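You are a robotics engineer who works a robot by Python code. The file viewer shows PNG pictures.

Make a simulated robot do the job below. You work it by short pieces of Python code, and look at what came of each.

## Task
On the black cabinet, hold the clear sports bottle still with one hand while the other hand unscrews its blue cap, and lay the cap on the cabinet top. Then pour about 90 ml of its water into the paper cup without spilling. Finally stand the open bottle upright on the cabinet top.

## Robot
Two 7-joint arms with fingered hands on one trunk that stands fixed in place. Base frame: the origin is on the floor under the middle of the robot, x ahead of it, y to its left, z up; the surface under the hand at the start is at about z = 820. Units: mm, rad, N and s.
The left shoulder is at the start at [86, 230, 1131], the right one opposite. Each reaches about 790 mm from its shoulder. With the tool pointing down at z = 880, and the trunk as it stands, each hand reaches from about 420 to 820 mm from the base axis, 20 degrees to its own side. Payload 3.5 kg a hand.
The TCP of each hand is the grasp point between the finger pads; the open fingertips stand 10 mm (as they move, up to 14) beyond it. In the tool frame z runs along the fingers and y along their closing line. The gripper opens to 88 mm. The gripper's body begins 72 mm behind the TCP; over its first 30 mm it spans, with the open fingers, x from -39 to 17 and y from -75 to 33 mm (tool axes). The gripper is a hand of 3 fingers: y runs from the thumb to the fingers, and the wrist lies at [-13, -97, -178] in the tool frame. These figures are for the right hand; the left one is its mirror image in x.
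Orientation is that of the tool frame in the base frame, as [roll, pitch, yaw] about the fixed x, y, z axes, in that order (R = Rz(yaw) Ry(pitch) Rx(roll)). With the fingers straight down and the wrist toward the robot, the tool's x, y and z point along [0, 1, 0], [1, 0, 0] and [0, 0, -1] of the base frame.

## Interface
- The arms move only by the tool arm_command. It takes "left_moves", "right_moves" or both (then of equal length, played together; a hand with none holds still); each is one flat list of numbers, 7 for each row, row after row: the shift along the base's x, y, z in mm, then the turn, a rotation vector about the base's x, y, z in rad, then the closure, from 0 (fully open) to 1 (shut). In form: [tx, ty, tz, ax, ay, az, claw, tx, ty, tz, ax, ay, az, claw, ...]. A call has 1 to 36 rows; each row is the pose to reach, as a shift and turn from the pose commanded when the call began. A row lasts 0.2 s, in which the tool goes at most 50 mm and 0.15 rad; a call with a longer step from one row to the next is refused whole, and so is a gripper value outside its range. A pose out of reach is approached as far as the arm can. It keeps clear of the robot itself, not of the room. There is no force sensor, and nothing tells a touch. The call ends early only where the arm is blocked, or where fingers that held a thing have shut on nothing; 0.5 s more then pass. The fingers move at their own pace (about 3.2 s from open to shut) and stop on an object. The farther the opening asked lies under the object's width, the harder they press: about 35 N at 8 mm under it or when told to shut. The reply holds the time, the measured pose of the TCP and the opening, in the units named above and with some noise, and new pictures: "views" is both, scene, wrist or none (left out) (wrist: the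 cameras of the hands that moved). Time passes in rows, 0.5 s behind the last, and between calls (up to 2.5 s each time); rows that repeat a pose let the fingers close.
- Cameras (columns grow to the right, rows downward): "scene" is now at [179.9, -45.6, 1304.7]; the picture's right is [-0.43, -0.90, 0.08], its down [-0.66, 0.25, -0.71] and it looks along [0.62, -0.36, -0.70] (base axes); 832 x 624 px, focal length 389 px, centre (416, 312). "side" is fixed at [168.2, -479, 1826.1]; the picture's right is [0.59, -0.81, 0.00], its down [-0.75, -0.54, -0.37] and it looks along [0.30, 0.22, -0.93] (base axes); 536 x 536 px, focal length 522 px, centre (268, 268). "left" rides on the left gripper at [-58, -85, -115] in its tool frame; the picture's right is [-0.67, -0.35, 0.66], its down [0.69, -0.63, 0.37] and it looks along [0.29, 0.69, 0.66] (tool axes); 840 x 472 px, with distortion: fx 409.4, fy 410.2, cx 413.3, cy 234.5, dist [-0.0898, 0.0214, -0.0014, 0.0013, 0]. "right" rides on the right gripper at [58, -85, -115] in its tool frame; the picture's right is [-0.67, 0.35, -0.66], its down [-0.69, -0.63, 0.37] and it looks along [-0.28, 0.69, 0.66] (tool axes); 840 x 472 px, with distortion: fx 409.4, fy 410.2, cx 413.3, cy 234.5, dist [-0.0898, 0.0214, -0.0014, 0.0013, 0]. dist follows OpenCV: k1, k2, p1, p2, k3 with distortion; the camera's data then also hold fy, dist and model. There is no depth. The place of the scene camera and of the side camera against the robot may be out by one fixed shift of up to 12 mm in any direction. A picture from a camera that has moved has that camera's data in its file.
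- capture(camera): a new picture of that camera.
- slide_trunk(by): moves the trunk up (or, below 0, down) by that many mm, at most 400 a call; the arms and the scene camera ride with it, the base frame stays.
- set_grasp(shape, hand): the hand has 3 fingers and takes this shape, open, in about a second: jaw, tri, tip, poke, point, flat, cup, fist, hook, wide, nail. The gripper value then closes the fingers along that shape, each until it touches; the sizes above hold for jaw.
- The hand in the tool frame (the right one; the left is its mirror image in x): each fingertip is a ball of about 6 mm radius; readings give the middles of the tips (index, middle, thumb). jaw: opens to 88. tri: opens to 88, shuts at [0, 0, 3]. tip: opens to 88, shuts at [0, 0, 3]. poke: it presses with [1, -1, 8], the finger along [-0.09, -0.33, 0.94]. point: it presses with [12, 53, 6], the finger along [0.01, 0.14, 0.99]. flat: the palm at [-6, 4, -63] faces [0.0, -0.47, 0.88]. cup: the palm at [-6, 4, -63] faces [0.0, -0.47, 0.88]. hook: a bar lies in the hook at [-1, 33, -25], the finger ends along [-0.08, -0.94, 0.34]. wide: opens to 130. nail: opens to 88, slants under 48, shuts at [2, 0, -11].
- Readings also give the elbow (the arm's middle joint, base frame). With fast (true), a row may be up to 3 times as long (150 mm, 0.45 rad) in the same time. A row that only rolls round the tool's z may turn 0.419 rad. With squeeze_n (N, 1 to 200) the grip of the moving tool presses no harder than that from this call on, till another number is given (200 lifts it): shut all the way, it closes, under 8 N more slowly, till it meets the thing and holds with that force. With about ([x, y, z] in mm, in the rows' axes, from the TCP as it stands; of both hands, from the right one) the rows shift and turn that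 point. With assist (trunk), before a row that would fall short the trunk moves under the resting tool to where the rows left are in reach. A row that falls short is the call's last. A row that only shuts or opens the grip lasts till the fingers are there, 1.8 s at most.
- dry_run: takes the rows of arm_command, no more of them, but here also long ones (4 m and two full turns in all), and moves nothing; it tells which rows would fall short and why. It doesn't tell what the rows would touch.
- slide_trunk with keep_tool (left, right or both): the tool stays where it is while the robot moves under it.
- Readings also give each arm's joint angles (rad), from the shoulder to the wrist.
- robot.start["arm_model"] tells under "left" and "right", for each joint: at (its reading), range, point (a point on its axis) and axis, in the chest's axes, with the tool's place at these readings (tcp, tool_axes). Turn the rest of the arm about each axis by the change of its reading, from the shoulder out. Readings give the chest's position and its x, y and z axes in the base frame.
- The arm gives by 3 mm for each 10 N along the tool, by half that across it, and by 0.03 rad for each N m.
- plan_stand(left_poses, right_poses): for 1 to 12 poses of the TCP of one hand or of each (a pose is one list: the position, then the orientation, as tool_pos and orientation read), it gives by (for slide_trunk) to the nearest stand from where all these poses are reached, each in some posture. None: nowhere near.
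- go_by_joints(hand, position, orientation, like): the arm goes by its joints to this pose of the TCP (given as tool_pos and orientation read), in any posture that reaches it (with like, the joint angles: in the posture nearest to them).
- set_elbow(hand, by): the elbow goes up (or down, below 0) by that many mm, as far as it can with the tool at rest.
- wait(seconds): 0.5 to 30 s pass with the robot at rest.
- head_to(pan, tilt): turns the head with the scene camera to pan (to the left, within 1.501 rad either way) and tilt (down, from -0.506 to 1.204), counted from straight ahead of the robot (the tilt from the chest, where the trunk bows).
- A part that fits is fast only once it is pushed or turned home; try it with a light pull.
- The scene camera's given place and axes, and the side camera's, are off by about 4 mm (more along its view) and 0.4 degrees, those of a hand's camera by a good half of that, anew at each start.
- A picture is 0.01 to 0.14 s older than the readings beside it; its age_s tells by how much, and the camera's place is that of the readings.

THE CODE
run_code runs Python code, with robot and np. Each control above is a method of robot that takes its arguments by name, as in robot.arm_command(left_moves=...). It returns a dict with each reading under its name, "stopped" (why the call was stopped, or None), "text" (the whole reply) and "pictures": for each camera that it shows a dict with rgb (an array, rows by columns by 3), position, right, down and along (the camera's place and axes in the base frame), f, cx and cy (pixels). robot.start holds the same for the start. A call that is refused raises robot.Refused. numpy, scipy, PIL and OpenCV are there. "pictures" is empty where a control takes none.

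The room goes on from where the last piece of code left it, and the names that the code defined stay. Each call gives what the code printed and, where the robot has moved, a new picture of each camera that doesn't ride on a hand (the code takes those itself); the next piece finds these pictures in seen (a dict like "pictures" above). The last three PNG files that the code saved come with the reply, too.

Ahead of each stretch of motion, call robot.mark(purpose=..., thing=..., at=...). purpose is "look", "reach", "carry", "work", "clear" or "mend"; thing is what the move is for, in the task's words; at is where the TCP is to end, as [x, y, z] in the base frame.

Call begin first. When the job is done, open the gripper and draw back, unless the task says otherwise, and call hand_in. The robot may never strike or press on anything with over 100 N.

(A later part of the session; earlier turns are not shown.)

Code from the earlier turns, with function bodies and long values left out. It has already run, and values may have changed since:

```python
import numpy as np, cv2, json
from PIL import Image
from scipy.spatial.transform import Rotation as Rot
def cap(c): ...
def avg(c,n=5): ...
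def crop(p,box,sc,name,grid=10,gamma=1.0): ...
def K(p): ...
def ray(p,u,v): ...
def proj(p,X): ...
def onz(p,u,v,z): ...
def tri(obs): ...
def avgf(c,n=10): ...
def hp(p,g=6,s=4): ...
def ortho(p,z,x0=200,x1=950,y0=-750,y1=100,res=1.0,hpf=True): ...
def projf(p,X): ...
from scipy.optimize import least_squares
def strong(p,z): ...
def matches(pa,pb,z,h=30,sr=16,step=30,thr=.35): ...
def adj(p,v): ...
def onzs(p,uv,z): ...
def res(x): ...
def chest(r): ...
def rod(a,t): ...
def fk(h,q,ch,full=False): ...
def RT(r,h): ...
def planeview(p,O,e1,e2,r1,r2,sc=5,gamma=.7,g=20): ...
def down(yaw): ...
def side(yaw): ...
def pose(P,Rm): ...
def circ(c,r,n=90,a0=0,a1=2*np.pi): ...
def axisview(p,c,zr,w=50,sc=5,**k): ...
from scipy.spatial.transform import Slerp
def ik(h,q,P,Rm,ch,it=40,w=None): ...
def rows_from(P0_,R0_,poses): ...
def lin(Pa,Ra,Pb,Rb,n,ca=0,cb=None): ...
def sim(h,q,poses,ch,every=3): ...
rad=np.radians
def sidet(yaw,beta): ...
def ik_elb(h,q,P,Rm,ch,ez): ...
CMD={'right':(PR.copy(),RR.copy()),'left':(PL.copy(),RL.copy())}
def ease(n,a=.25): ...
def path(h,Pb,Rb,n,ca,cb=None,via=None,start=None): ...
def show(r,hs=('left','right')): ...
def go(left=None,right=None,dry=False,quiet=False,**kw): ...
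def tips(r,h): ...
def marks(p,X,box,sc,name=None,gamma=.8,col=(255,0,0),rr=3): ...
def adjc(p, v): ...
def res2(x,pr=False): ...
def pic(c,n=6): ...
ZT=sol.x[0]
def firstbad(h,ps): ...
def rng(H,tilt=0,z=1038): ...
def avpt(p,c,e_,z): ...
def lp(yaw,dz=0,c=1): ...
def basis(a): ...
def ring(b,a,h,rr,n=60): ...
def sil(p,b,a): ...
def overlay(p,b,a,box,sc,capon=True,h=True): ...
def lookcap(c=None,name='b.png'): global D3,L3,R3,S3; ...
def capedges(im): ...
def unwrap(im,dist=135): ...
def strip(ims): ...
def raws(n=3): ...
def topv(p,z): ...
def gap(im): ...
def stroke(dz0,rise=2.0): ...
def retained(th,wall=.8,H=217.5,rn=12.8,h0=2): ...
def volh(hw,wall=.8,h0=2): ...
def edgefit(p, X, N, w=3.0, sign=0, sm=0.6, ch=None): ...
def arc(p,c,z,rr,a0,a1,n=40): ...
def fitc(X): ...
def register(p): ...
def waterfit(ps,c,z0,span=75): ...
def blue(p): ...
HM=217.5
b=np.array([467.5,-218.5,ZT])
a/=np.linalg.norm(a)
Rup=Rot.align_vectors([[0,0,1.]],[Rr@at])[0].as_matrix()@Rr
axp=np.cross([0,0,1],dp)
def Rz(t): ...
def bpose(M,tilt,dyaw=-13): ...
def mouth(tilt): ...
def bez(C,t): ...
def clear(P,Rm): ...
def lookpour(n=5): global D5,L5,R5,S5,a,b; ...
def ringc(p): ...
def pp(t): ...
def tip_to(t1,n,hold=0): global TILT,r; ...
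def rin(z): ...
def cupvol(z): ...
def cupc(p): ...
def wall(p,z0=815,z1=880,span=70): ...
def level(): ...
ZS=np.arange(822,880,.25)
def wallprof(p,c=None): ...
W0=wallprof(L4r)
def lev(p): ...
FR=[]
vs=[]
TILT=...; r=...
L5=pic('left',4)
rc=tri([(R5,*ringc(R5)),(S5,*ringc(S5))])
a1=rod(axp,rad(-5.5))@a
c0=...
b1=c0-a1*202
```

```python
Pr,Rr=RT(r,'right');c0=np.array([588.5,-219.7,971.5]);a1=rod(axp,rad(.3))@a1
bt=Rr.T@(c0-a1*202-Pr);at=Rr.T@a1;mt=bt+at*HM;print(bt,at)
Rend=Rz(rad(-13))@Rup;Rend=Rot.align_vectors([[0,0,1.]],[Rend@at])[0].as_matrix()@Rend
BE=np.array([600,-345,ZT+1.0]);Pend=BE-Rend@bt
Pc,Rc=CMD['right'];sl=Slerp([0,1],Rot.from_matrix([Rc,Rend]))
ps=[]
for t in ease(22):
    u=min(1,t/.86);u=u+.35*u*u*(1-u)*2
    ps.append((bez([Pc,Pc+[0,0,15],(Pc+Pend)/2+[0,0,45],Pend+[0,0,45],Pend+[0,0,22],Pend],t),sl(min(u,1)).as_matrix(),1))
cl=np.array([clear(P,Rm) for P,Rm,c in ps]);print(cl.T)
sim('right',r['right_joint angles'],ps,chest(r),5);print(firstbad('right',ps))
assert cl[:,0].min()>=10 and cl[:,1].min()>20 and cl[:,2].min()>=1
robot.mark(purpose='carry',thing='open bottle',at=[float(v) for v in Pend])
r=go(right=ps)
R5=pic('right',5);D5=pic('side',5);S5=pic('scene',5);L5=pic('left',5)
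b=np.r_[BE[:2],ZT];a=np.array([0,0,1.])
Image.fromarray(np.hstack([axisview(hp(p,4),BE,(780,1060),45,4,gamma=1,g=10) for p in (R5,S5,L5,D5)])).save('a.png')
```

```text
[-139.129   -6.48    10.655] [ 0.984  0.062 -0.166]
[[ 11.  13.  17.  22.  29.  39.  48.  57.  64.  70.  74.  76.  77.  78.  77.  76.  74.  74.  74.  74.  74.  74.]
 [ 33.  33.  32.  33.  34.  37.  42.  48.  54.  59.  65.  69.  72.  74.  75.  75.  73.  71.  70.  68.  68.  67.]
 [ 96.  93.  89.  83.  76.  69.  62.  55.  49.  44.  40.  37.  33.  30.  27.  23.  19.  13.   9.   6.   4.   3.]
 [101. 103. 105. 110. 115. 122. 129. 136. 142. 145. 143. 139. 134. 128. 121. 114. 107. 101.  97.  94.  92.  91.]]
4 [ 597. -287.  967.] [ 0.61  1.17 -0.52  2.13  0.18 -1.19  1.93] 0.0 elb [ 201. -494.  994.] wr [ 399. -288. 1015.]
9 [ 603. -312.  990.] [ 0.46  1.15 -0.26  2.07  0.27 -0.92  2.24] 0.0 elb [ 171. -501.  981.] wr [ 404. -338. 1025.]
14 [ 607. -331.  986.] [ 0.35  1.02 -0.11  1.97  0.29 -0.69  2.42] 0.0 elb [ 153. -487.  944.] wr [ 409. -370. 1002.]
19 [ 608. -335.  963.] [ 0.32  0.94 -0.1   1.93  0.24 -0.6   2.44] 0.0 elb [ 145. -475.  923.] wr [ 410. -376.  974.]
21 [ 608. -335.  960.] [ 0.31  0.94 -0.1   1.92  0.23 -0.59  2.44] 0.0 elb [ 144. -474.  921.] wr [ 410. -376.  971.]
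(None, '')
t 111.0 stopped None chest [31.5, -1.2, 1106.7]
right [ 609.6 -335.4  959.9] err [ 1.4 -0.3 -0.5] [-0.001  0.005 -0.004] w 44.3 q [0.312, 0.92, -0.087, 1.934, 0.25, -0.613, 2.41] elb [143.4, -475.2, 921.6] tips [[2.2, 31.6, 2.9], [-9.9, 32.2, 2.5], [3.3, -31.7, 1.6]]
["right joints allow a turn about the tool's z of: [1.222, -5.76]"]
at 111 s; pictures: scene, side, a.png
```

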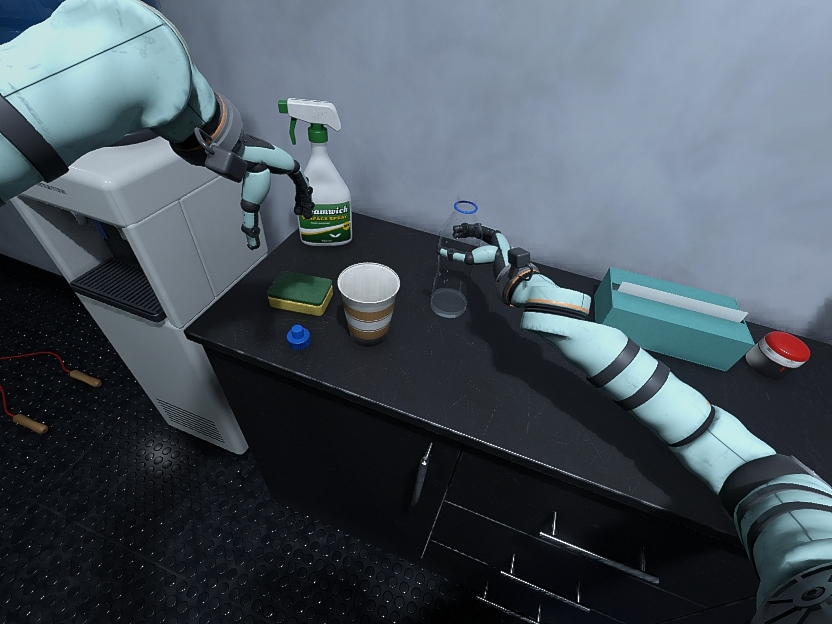

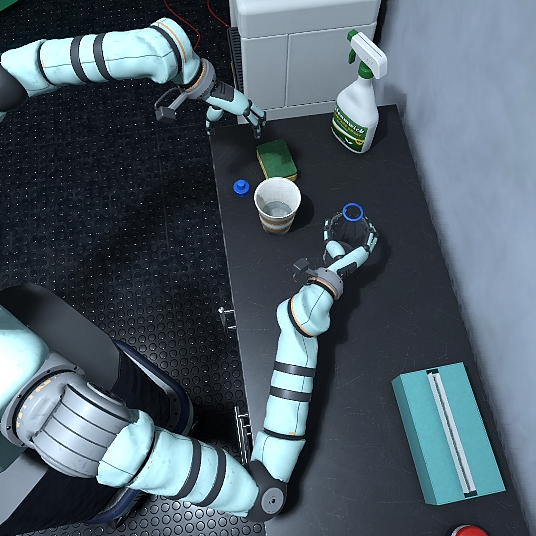

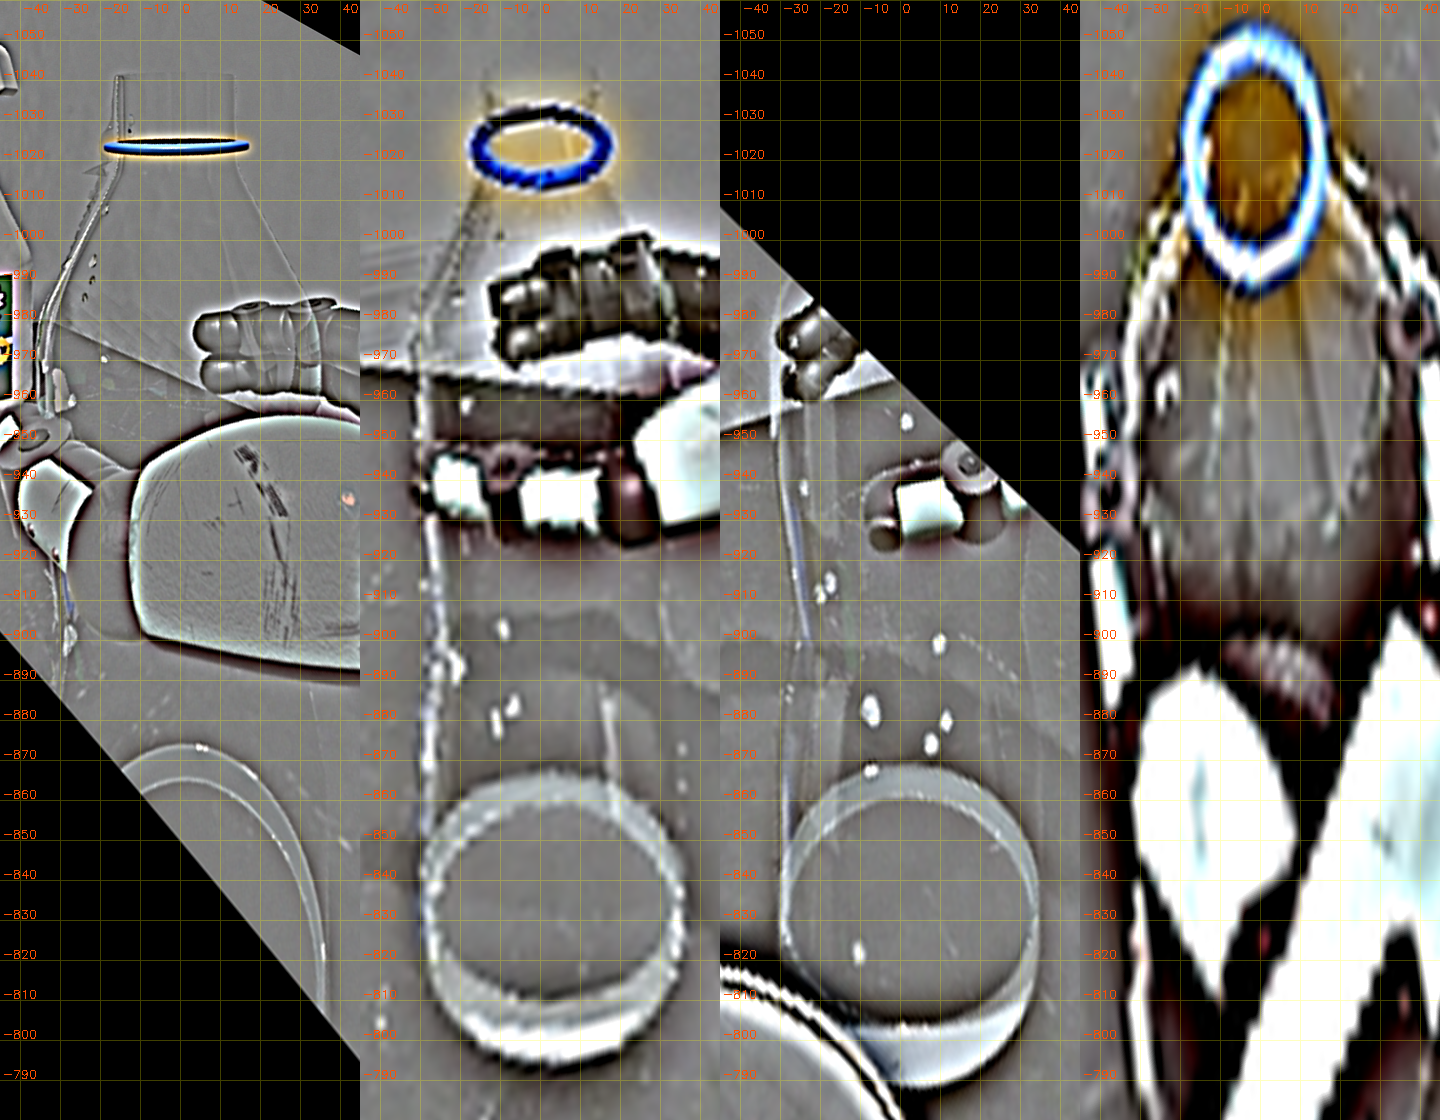

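```python
Pd=Pend+[0,0,-1.5]
robot.mark(purpose='clear',thing='open bottle',at=[float(v) for v in Pd+[-125,-85,70]])
r=go(right=[(Pd,Rend,1),(Pd,Rend,0)])
assert r['right_width']>80
zb=Rend[:,2]*[1,1,0];zb/=np.linalg.norm(zb)
psR=path('right',Pd+[-125,-85,70],Rend,11,0,via=[Pd-zb*95+[0,0,10]])
psL=path('left',np.array([520,-20,1100.]),down(rad(-35)),11,.2,0)
go(left=psL,right=psR,dry=True)
assert firstbad('right',psR)[0] is None
r=go(left=psL,right=psR)
R5=pic('right',8);D5=pic('side',10);S5=pic('scene',10);L5=pic('left',8)
Image.fromarray(np.vstack([L5['rgb'],R5['rgb']])).save('a.png')
Image.fromarray(np.hstack([crop(S5,(260,180,500,400),4,None,gamma=.7),crop(D5,(210,120,400,296),5,None,gamma=.7)])).save('b.png')
cs=[]
for n,p in dict(S=S5,D=D5).items():
    uv,g=edgefit(p,*arc(p,BE-[1,2,0],1022.3,17.5,0,350,40),w=3.5,sign=-1,ch=blue(p));cs.append(fitc(onzs(p,uv,1022.3)));print(n,'ring',cs[-1])
BF=(cs[0][0]+cs[1][0])/2
waterfit(dict(S=S5,D=D5,L=register(L5)),BF,838);print('cup',cupc(D5),cupc(S5))
Image.fromarray(np.hstack([wall(L5),wall(D5)])).save('c.png')
```

```text
t 112.9 stopped None chest [31.3, -1.1, 1106.7]
right [ 608.  -335.1  959. ] err [-0.2  0.   0.1] [-0.002  0.006 -0.004] w 80.7 q [0.309, 0.918, -0.087, 1.936, 0.248, -0.611, 2.41] elb [140.8, -471.1, 919.1] tips [[5.2, 49.9, 1.4], [-8.6, 49.8, 3.4], [0.6, -49.7, 1.1]]
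["right joints allow a turn about the tool's z of: [1.222, -5.585]"]
every row is in reach
left fingertips at the last pose, as now bent (base frame): [[552.0, -48.0, 1097.0], [561.0, -36.0, 1097.0], [487.0, 4.0, 1097.0]]
right fingertips at the last pose, as now bent (base frame): [[518.0, -456.0, 1037.0], [517.0, -457.0, 1023.0], [452.0, -381.0, 1026.0]]
t 116.2 stopped None chest [29.9, -1.0, 1107.2]
left [ 521.   -19.7 1099.4] err [ 1.   0.3 -0.6] [-0.001 -0.004  0.003] w 87.8 q [1.932, 0.796, -1.124, 1.702, 1.887, -1.559, 1.248] elb [364.6, 313.9, 1210.3] tips [[-5.3, 49.1, 2.2], [9.4, 50.4, 3.6], [-0.3, -49.5, 1.2]]
right [ 482.6 -420.2 1029.3] err [-0.6 -0.1  0.4] [-0.001  0.005 -0.004] w 80.7 q [-0.374, 1.211, 0.497, 2.204, 0.443, -0.412, 2.492] elb [1.0, -524.7, 1025.0] tips [[5.2, 49.9, 1.4], [-8.6, 49.8, 3.4], [0.6, -49.7, 1.1]]
["left joints allow a turn about the tool's z of: [1.571, -1.745]", "right joints allow a turn about the tool's z of: [1.92, -6.283]"]
S ring (array([ 600.73, -343.51]), np.float64(18.42), np.float64(0.6))
D ring (array([ 600.73, -343.93]), np.float64(18.19), np.float64(0.15))
reg 222 [-0.386 -1.412  0.74   0.803  1.553  1.193] 0.22610869145704335
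S (array([ 601.53, -343.82]), np.float64(32.32), np.float64(0.71))
D (array([ 601.57, -343.63]), np.float64(32.14), np.float64(0.91))
L (array([ 601.6 , -344.31]), np.float64(32.0), np.float64(0.3))
z,r [838.487  32.344] 0.7479528562547203
cup [ 589.638 -193.149   45.456] [ 590.082 -193.25    45.584]
at 127 s; pictures: scene, side, a.png, b.png, c.png
```

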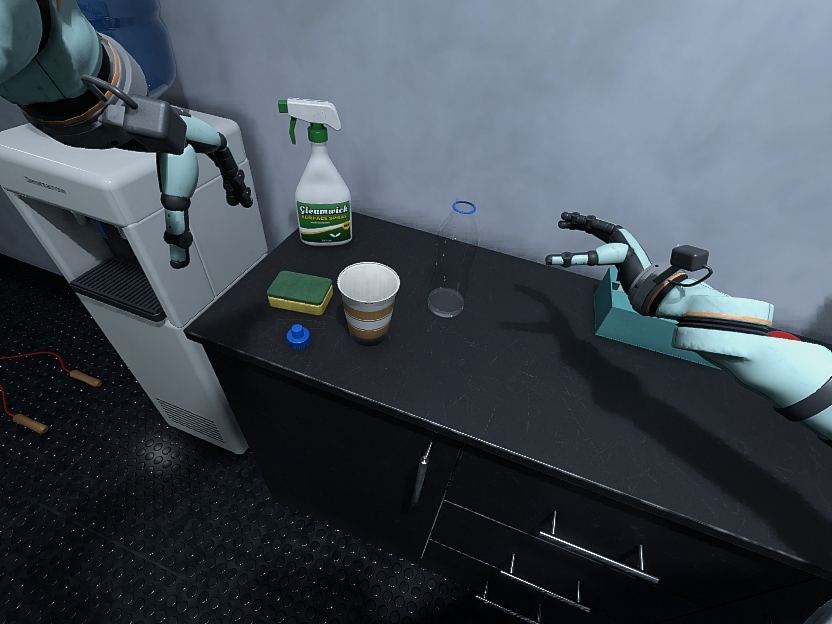

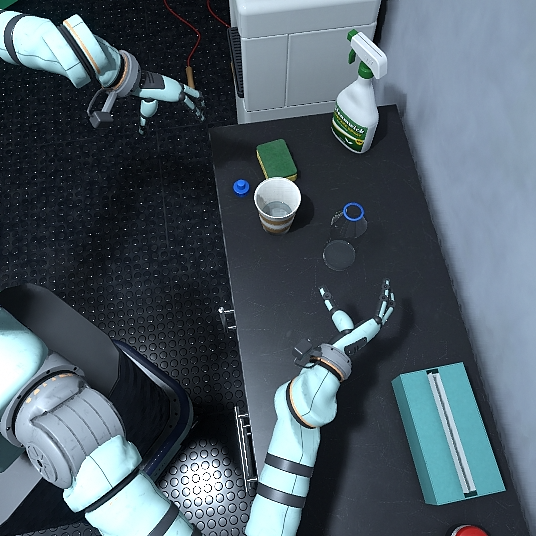

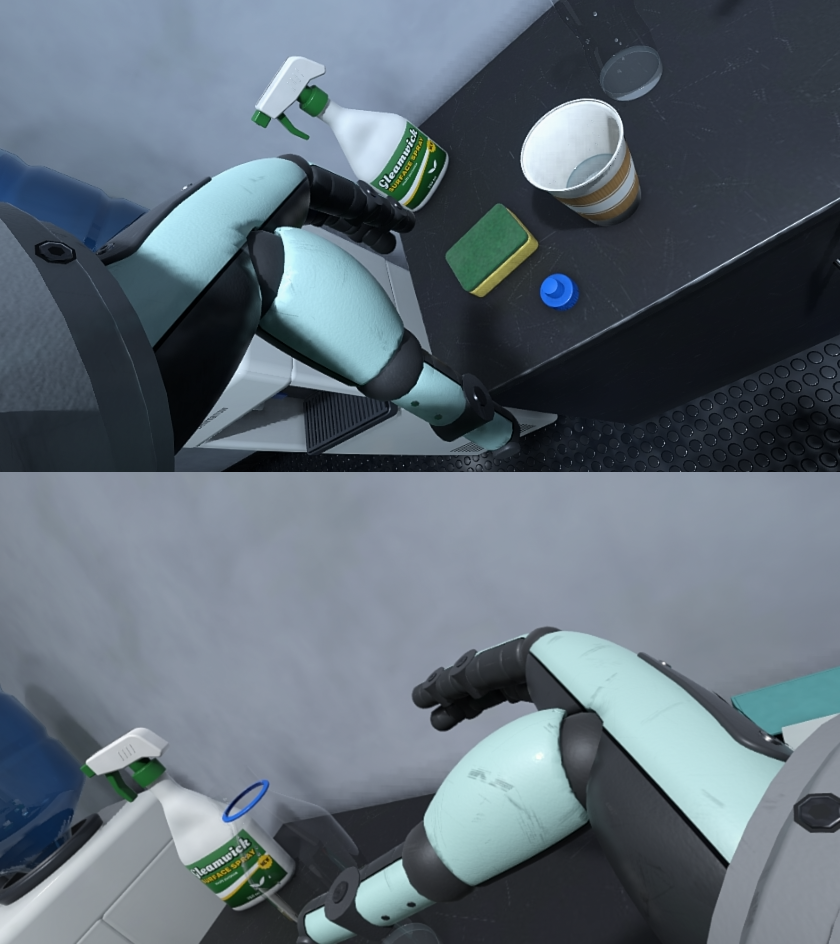

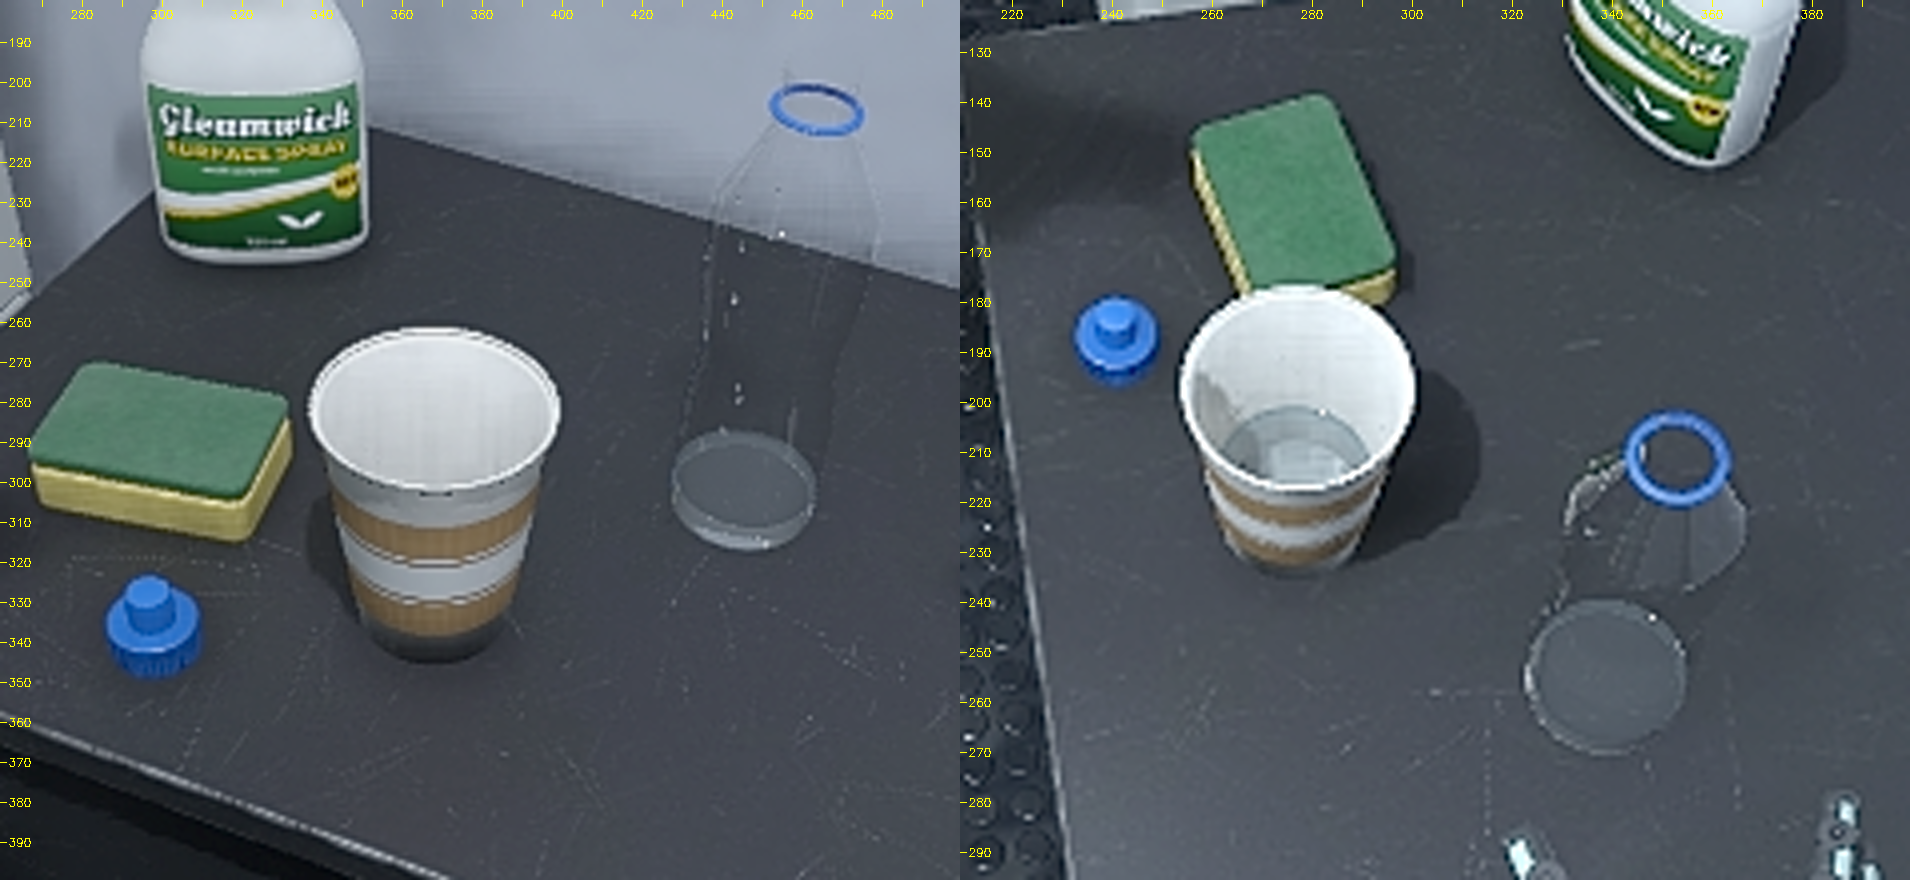

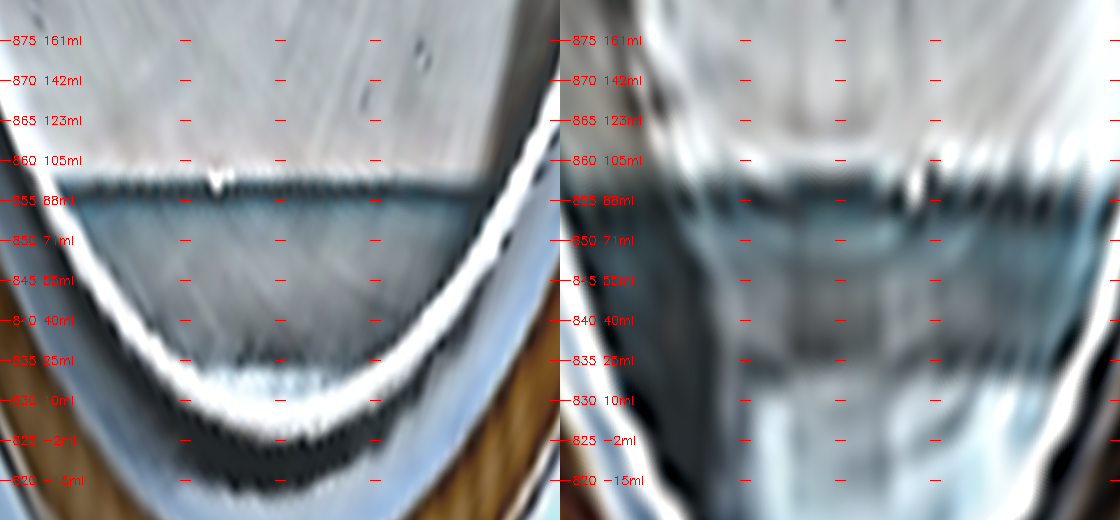

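Request:
hand_in()

```text
Handed in.
```

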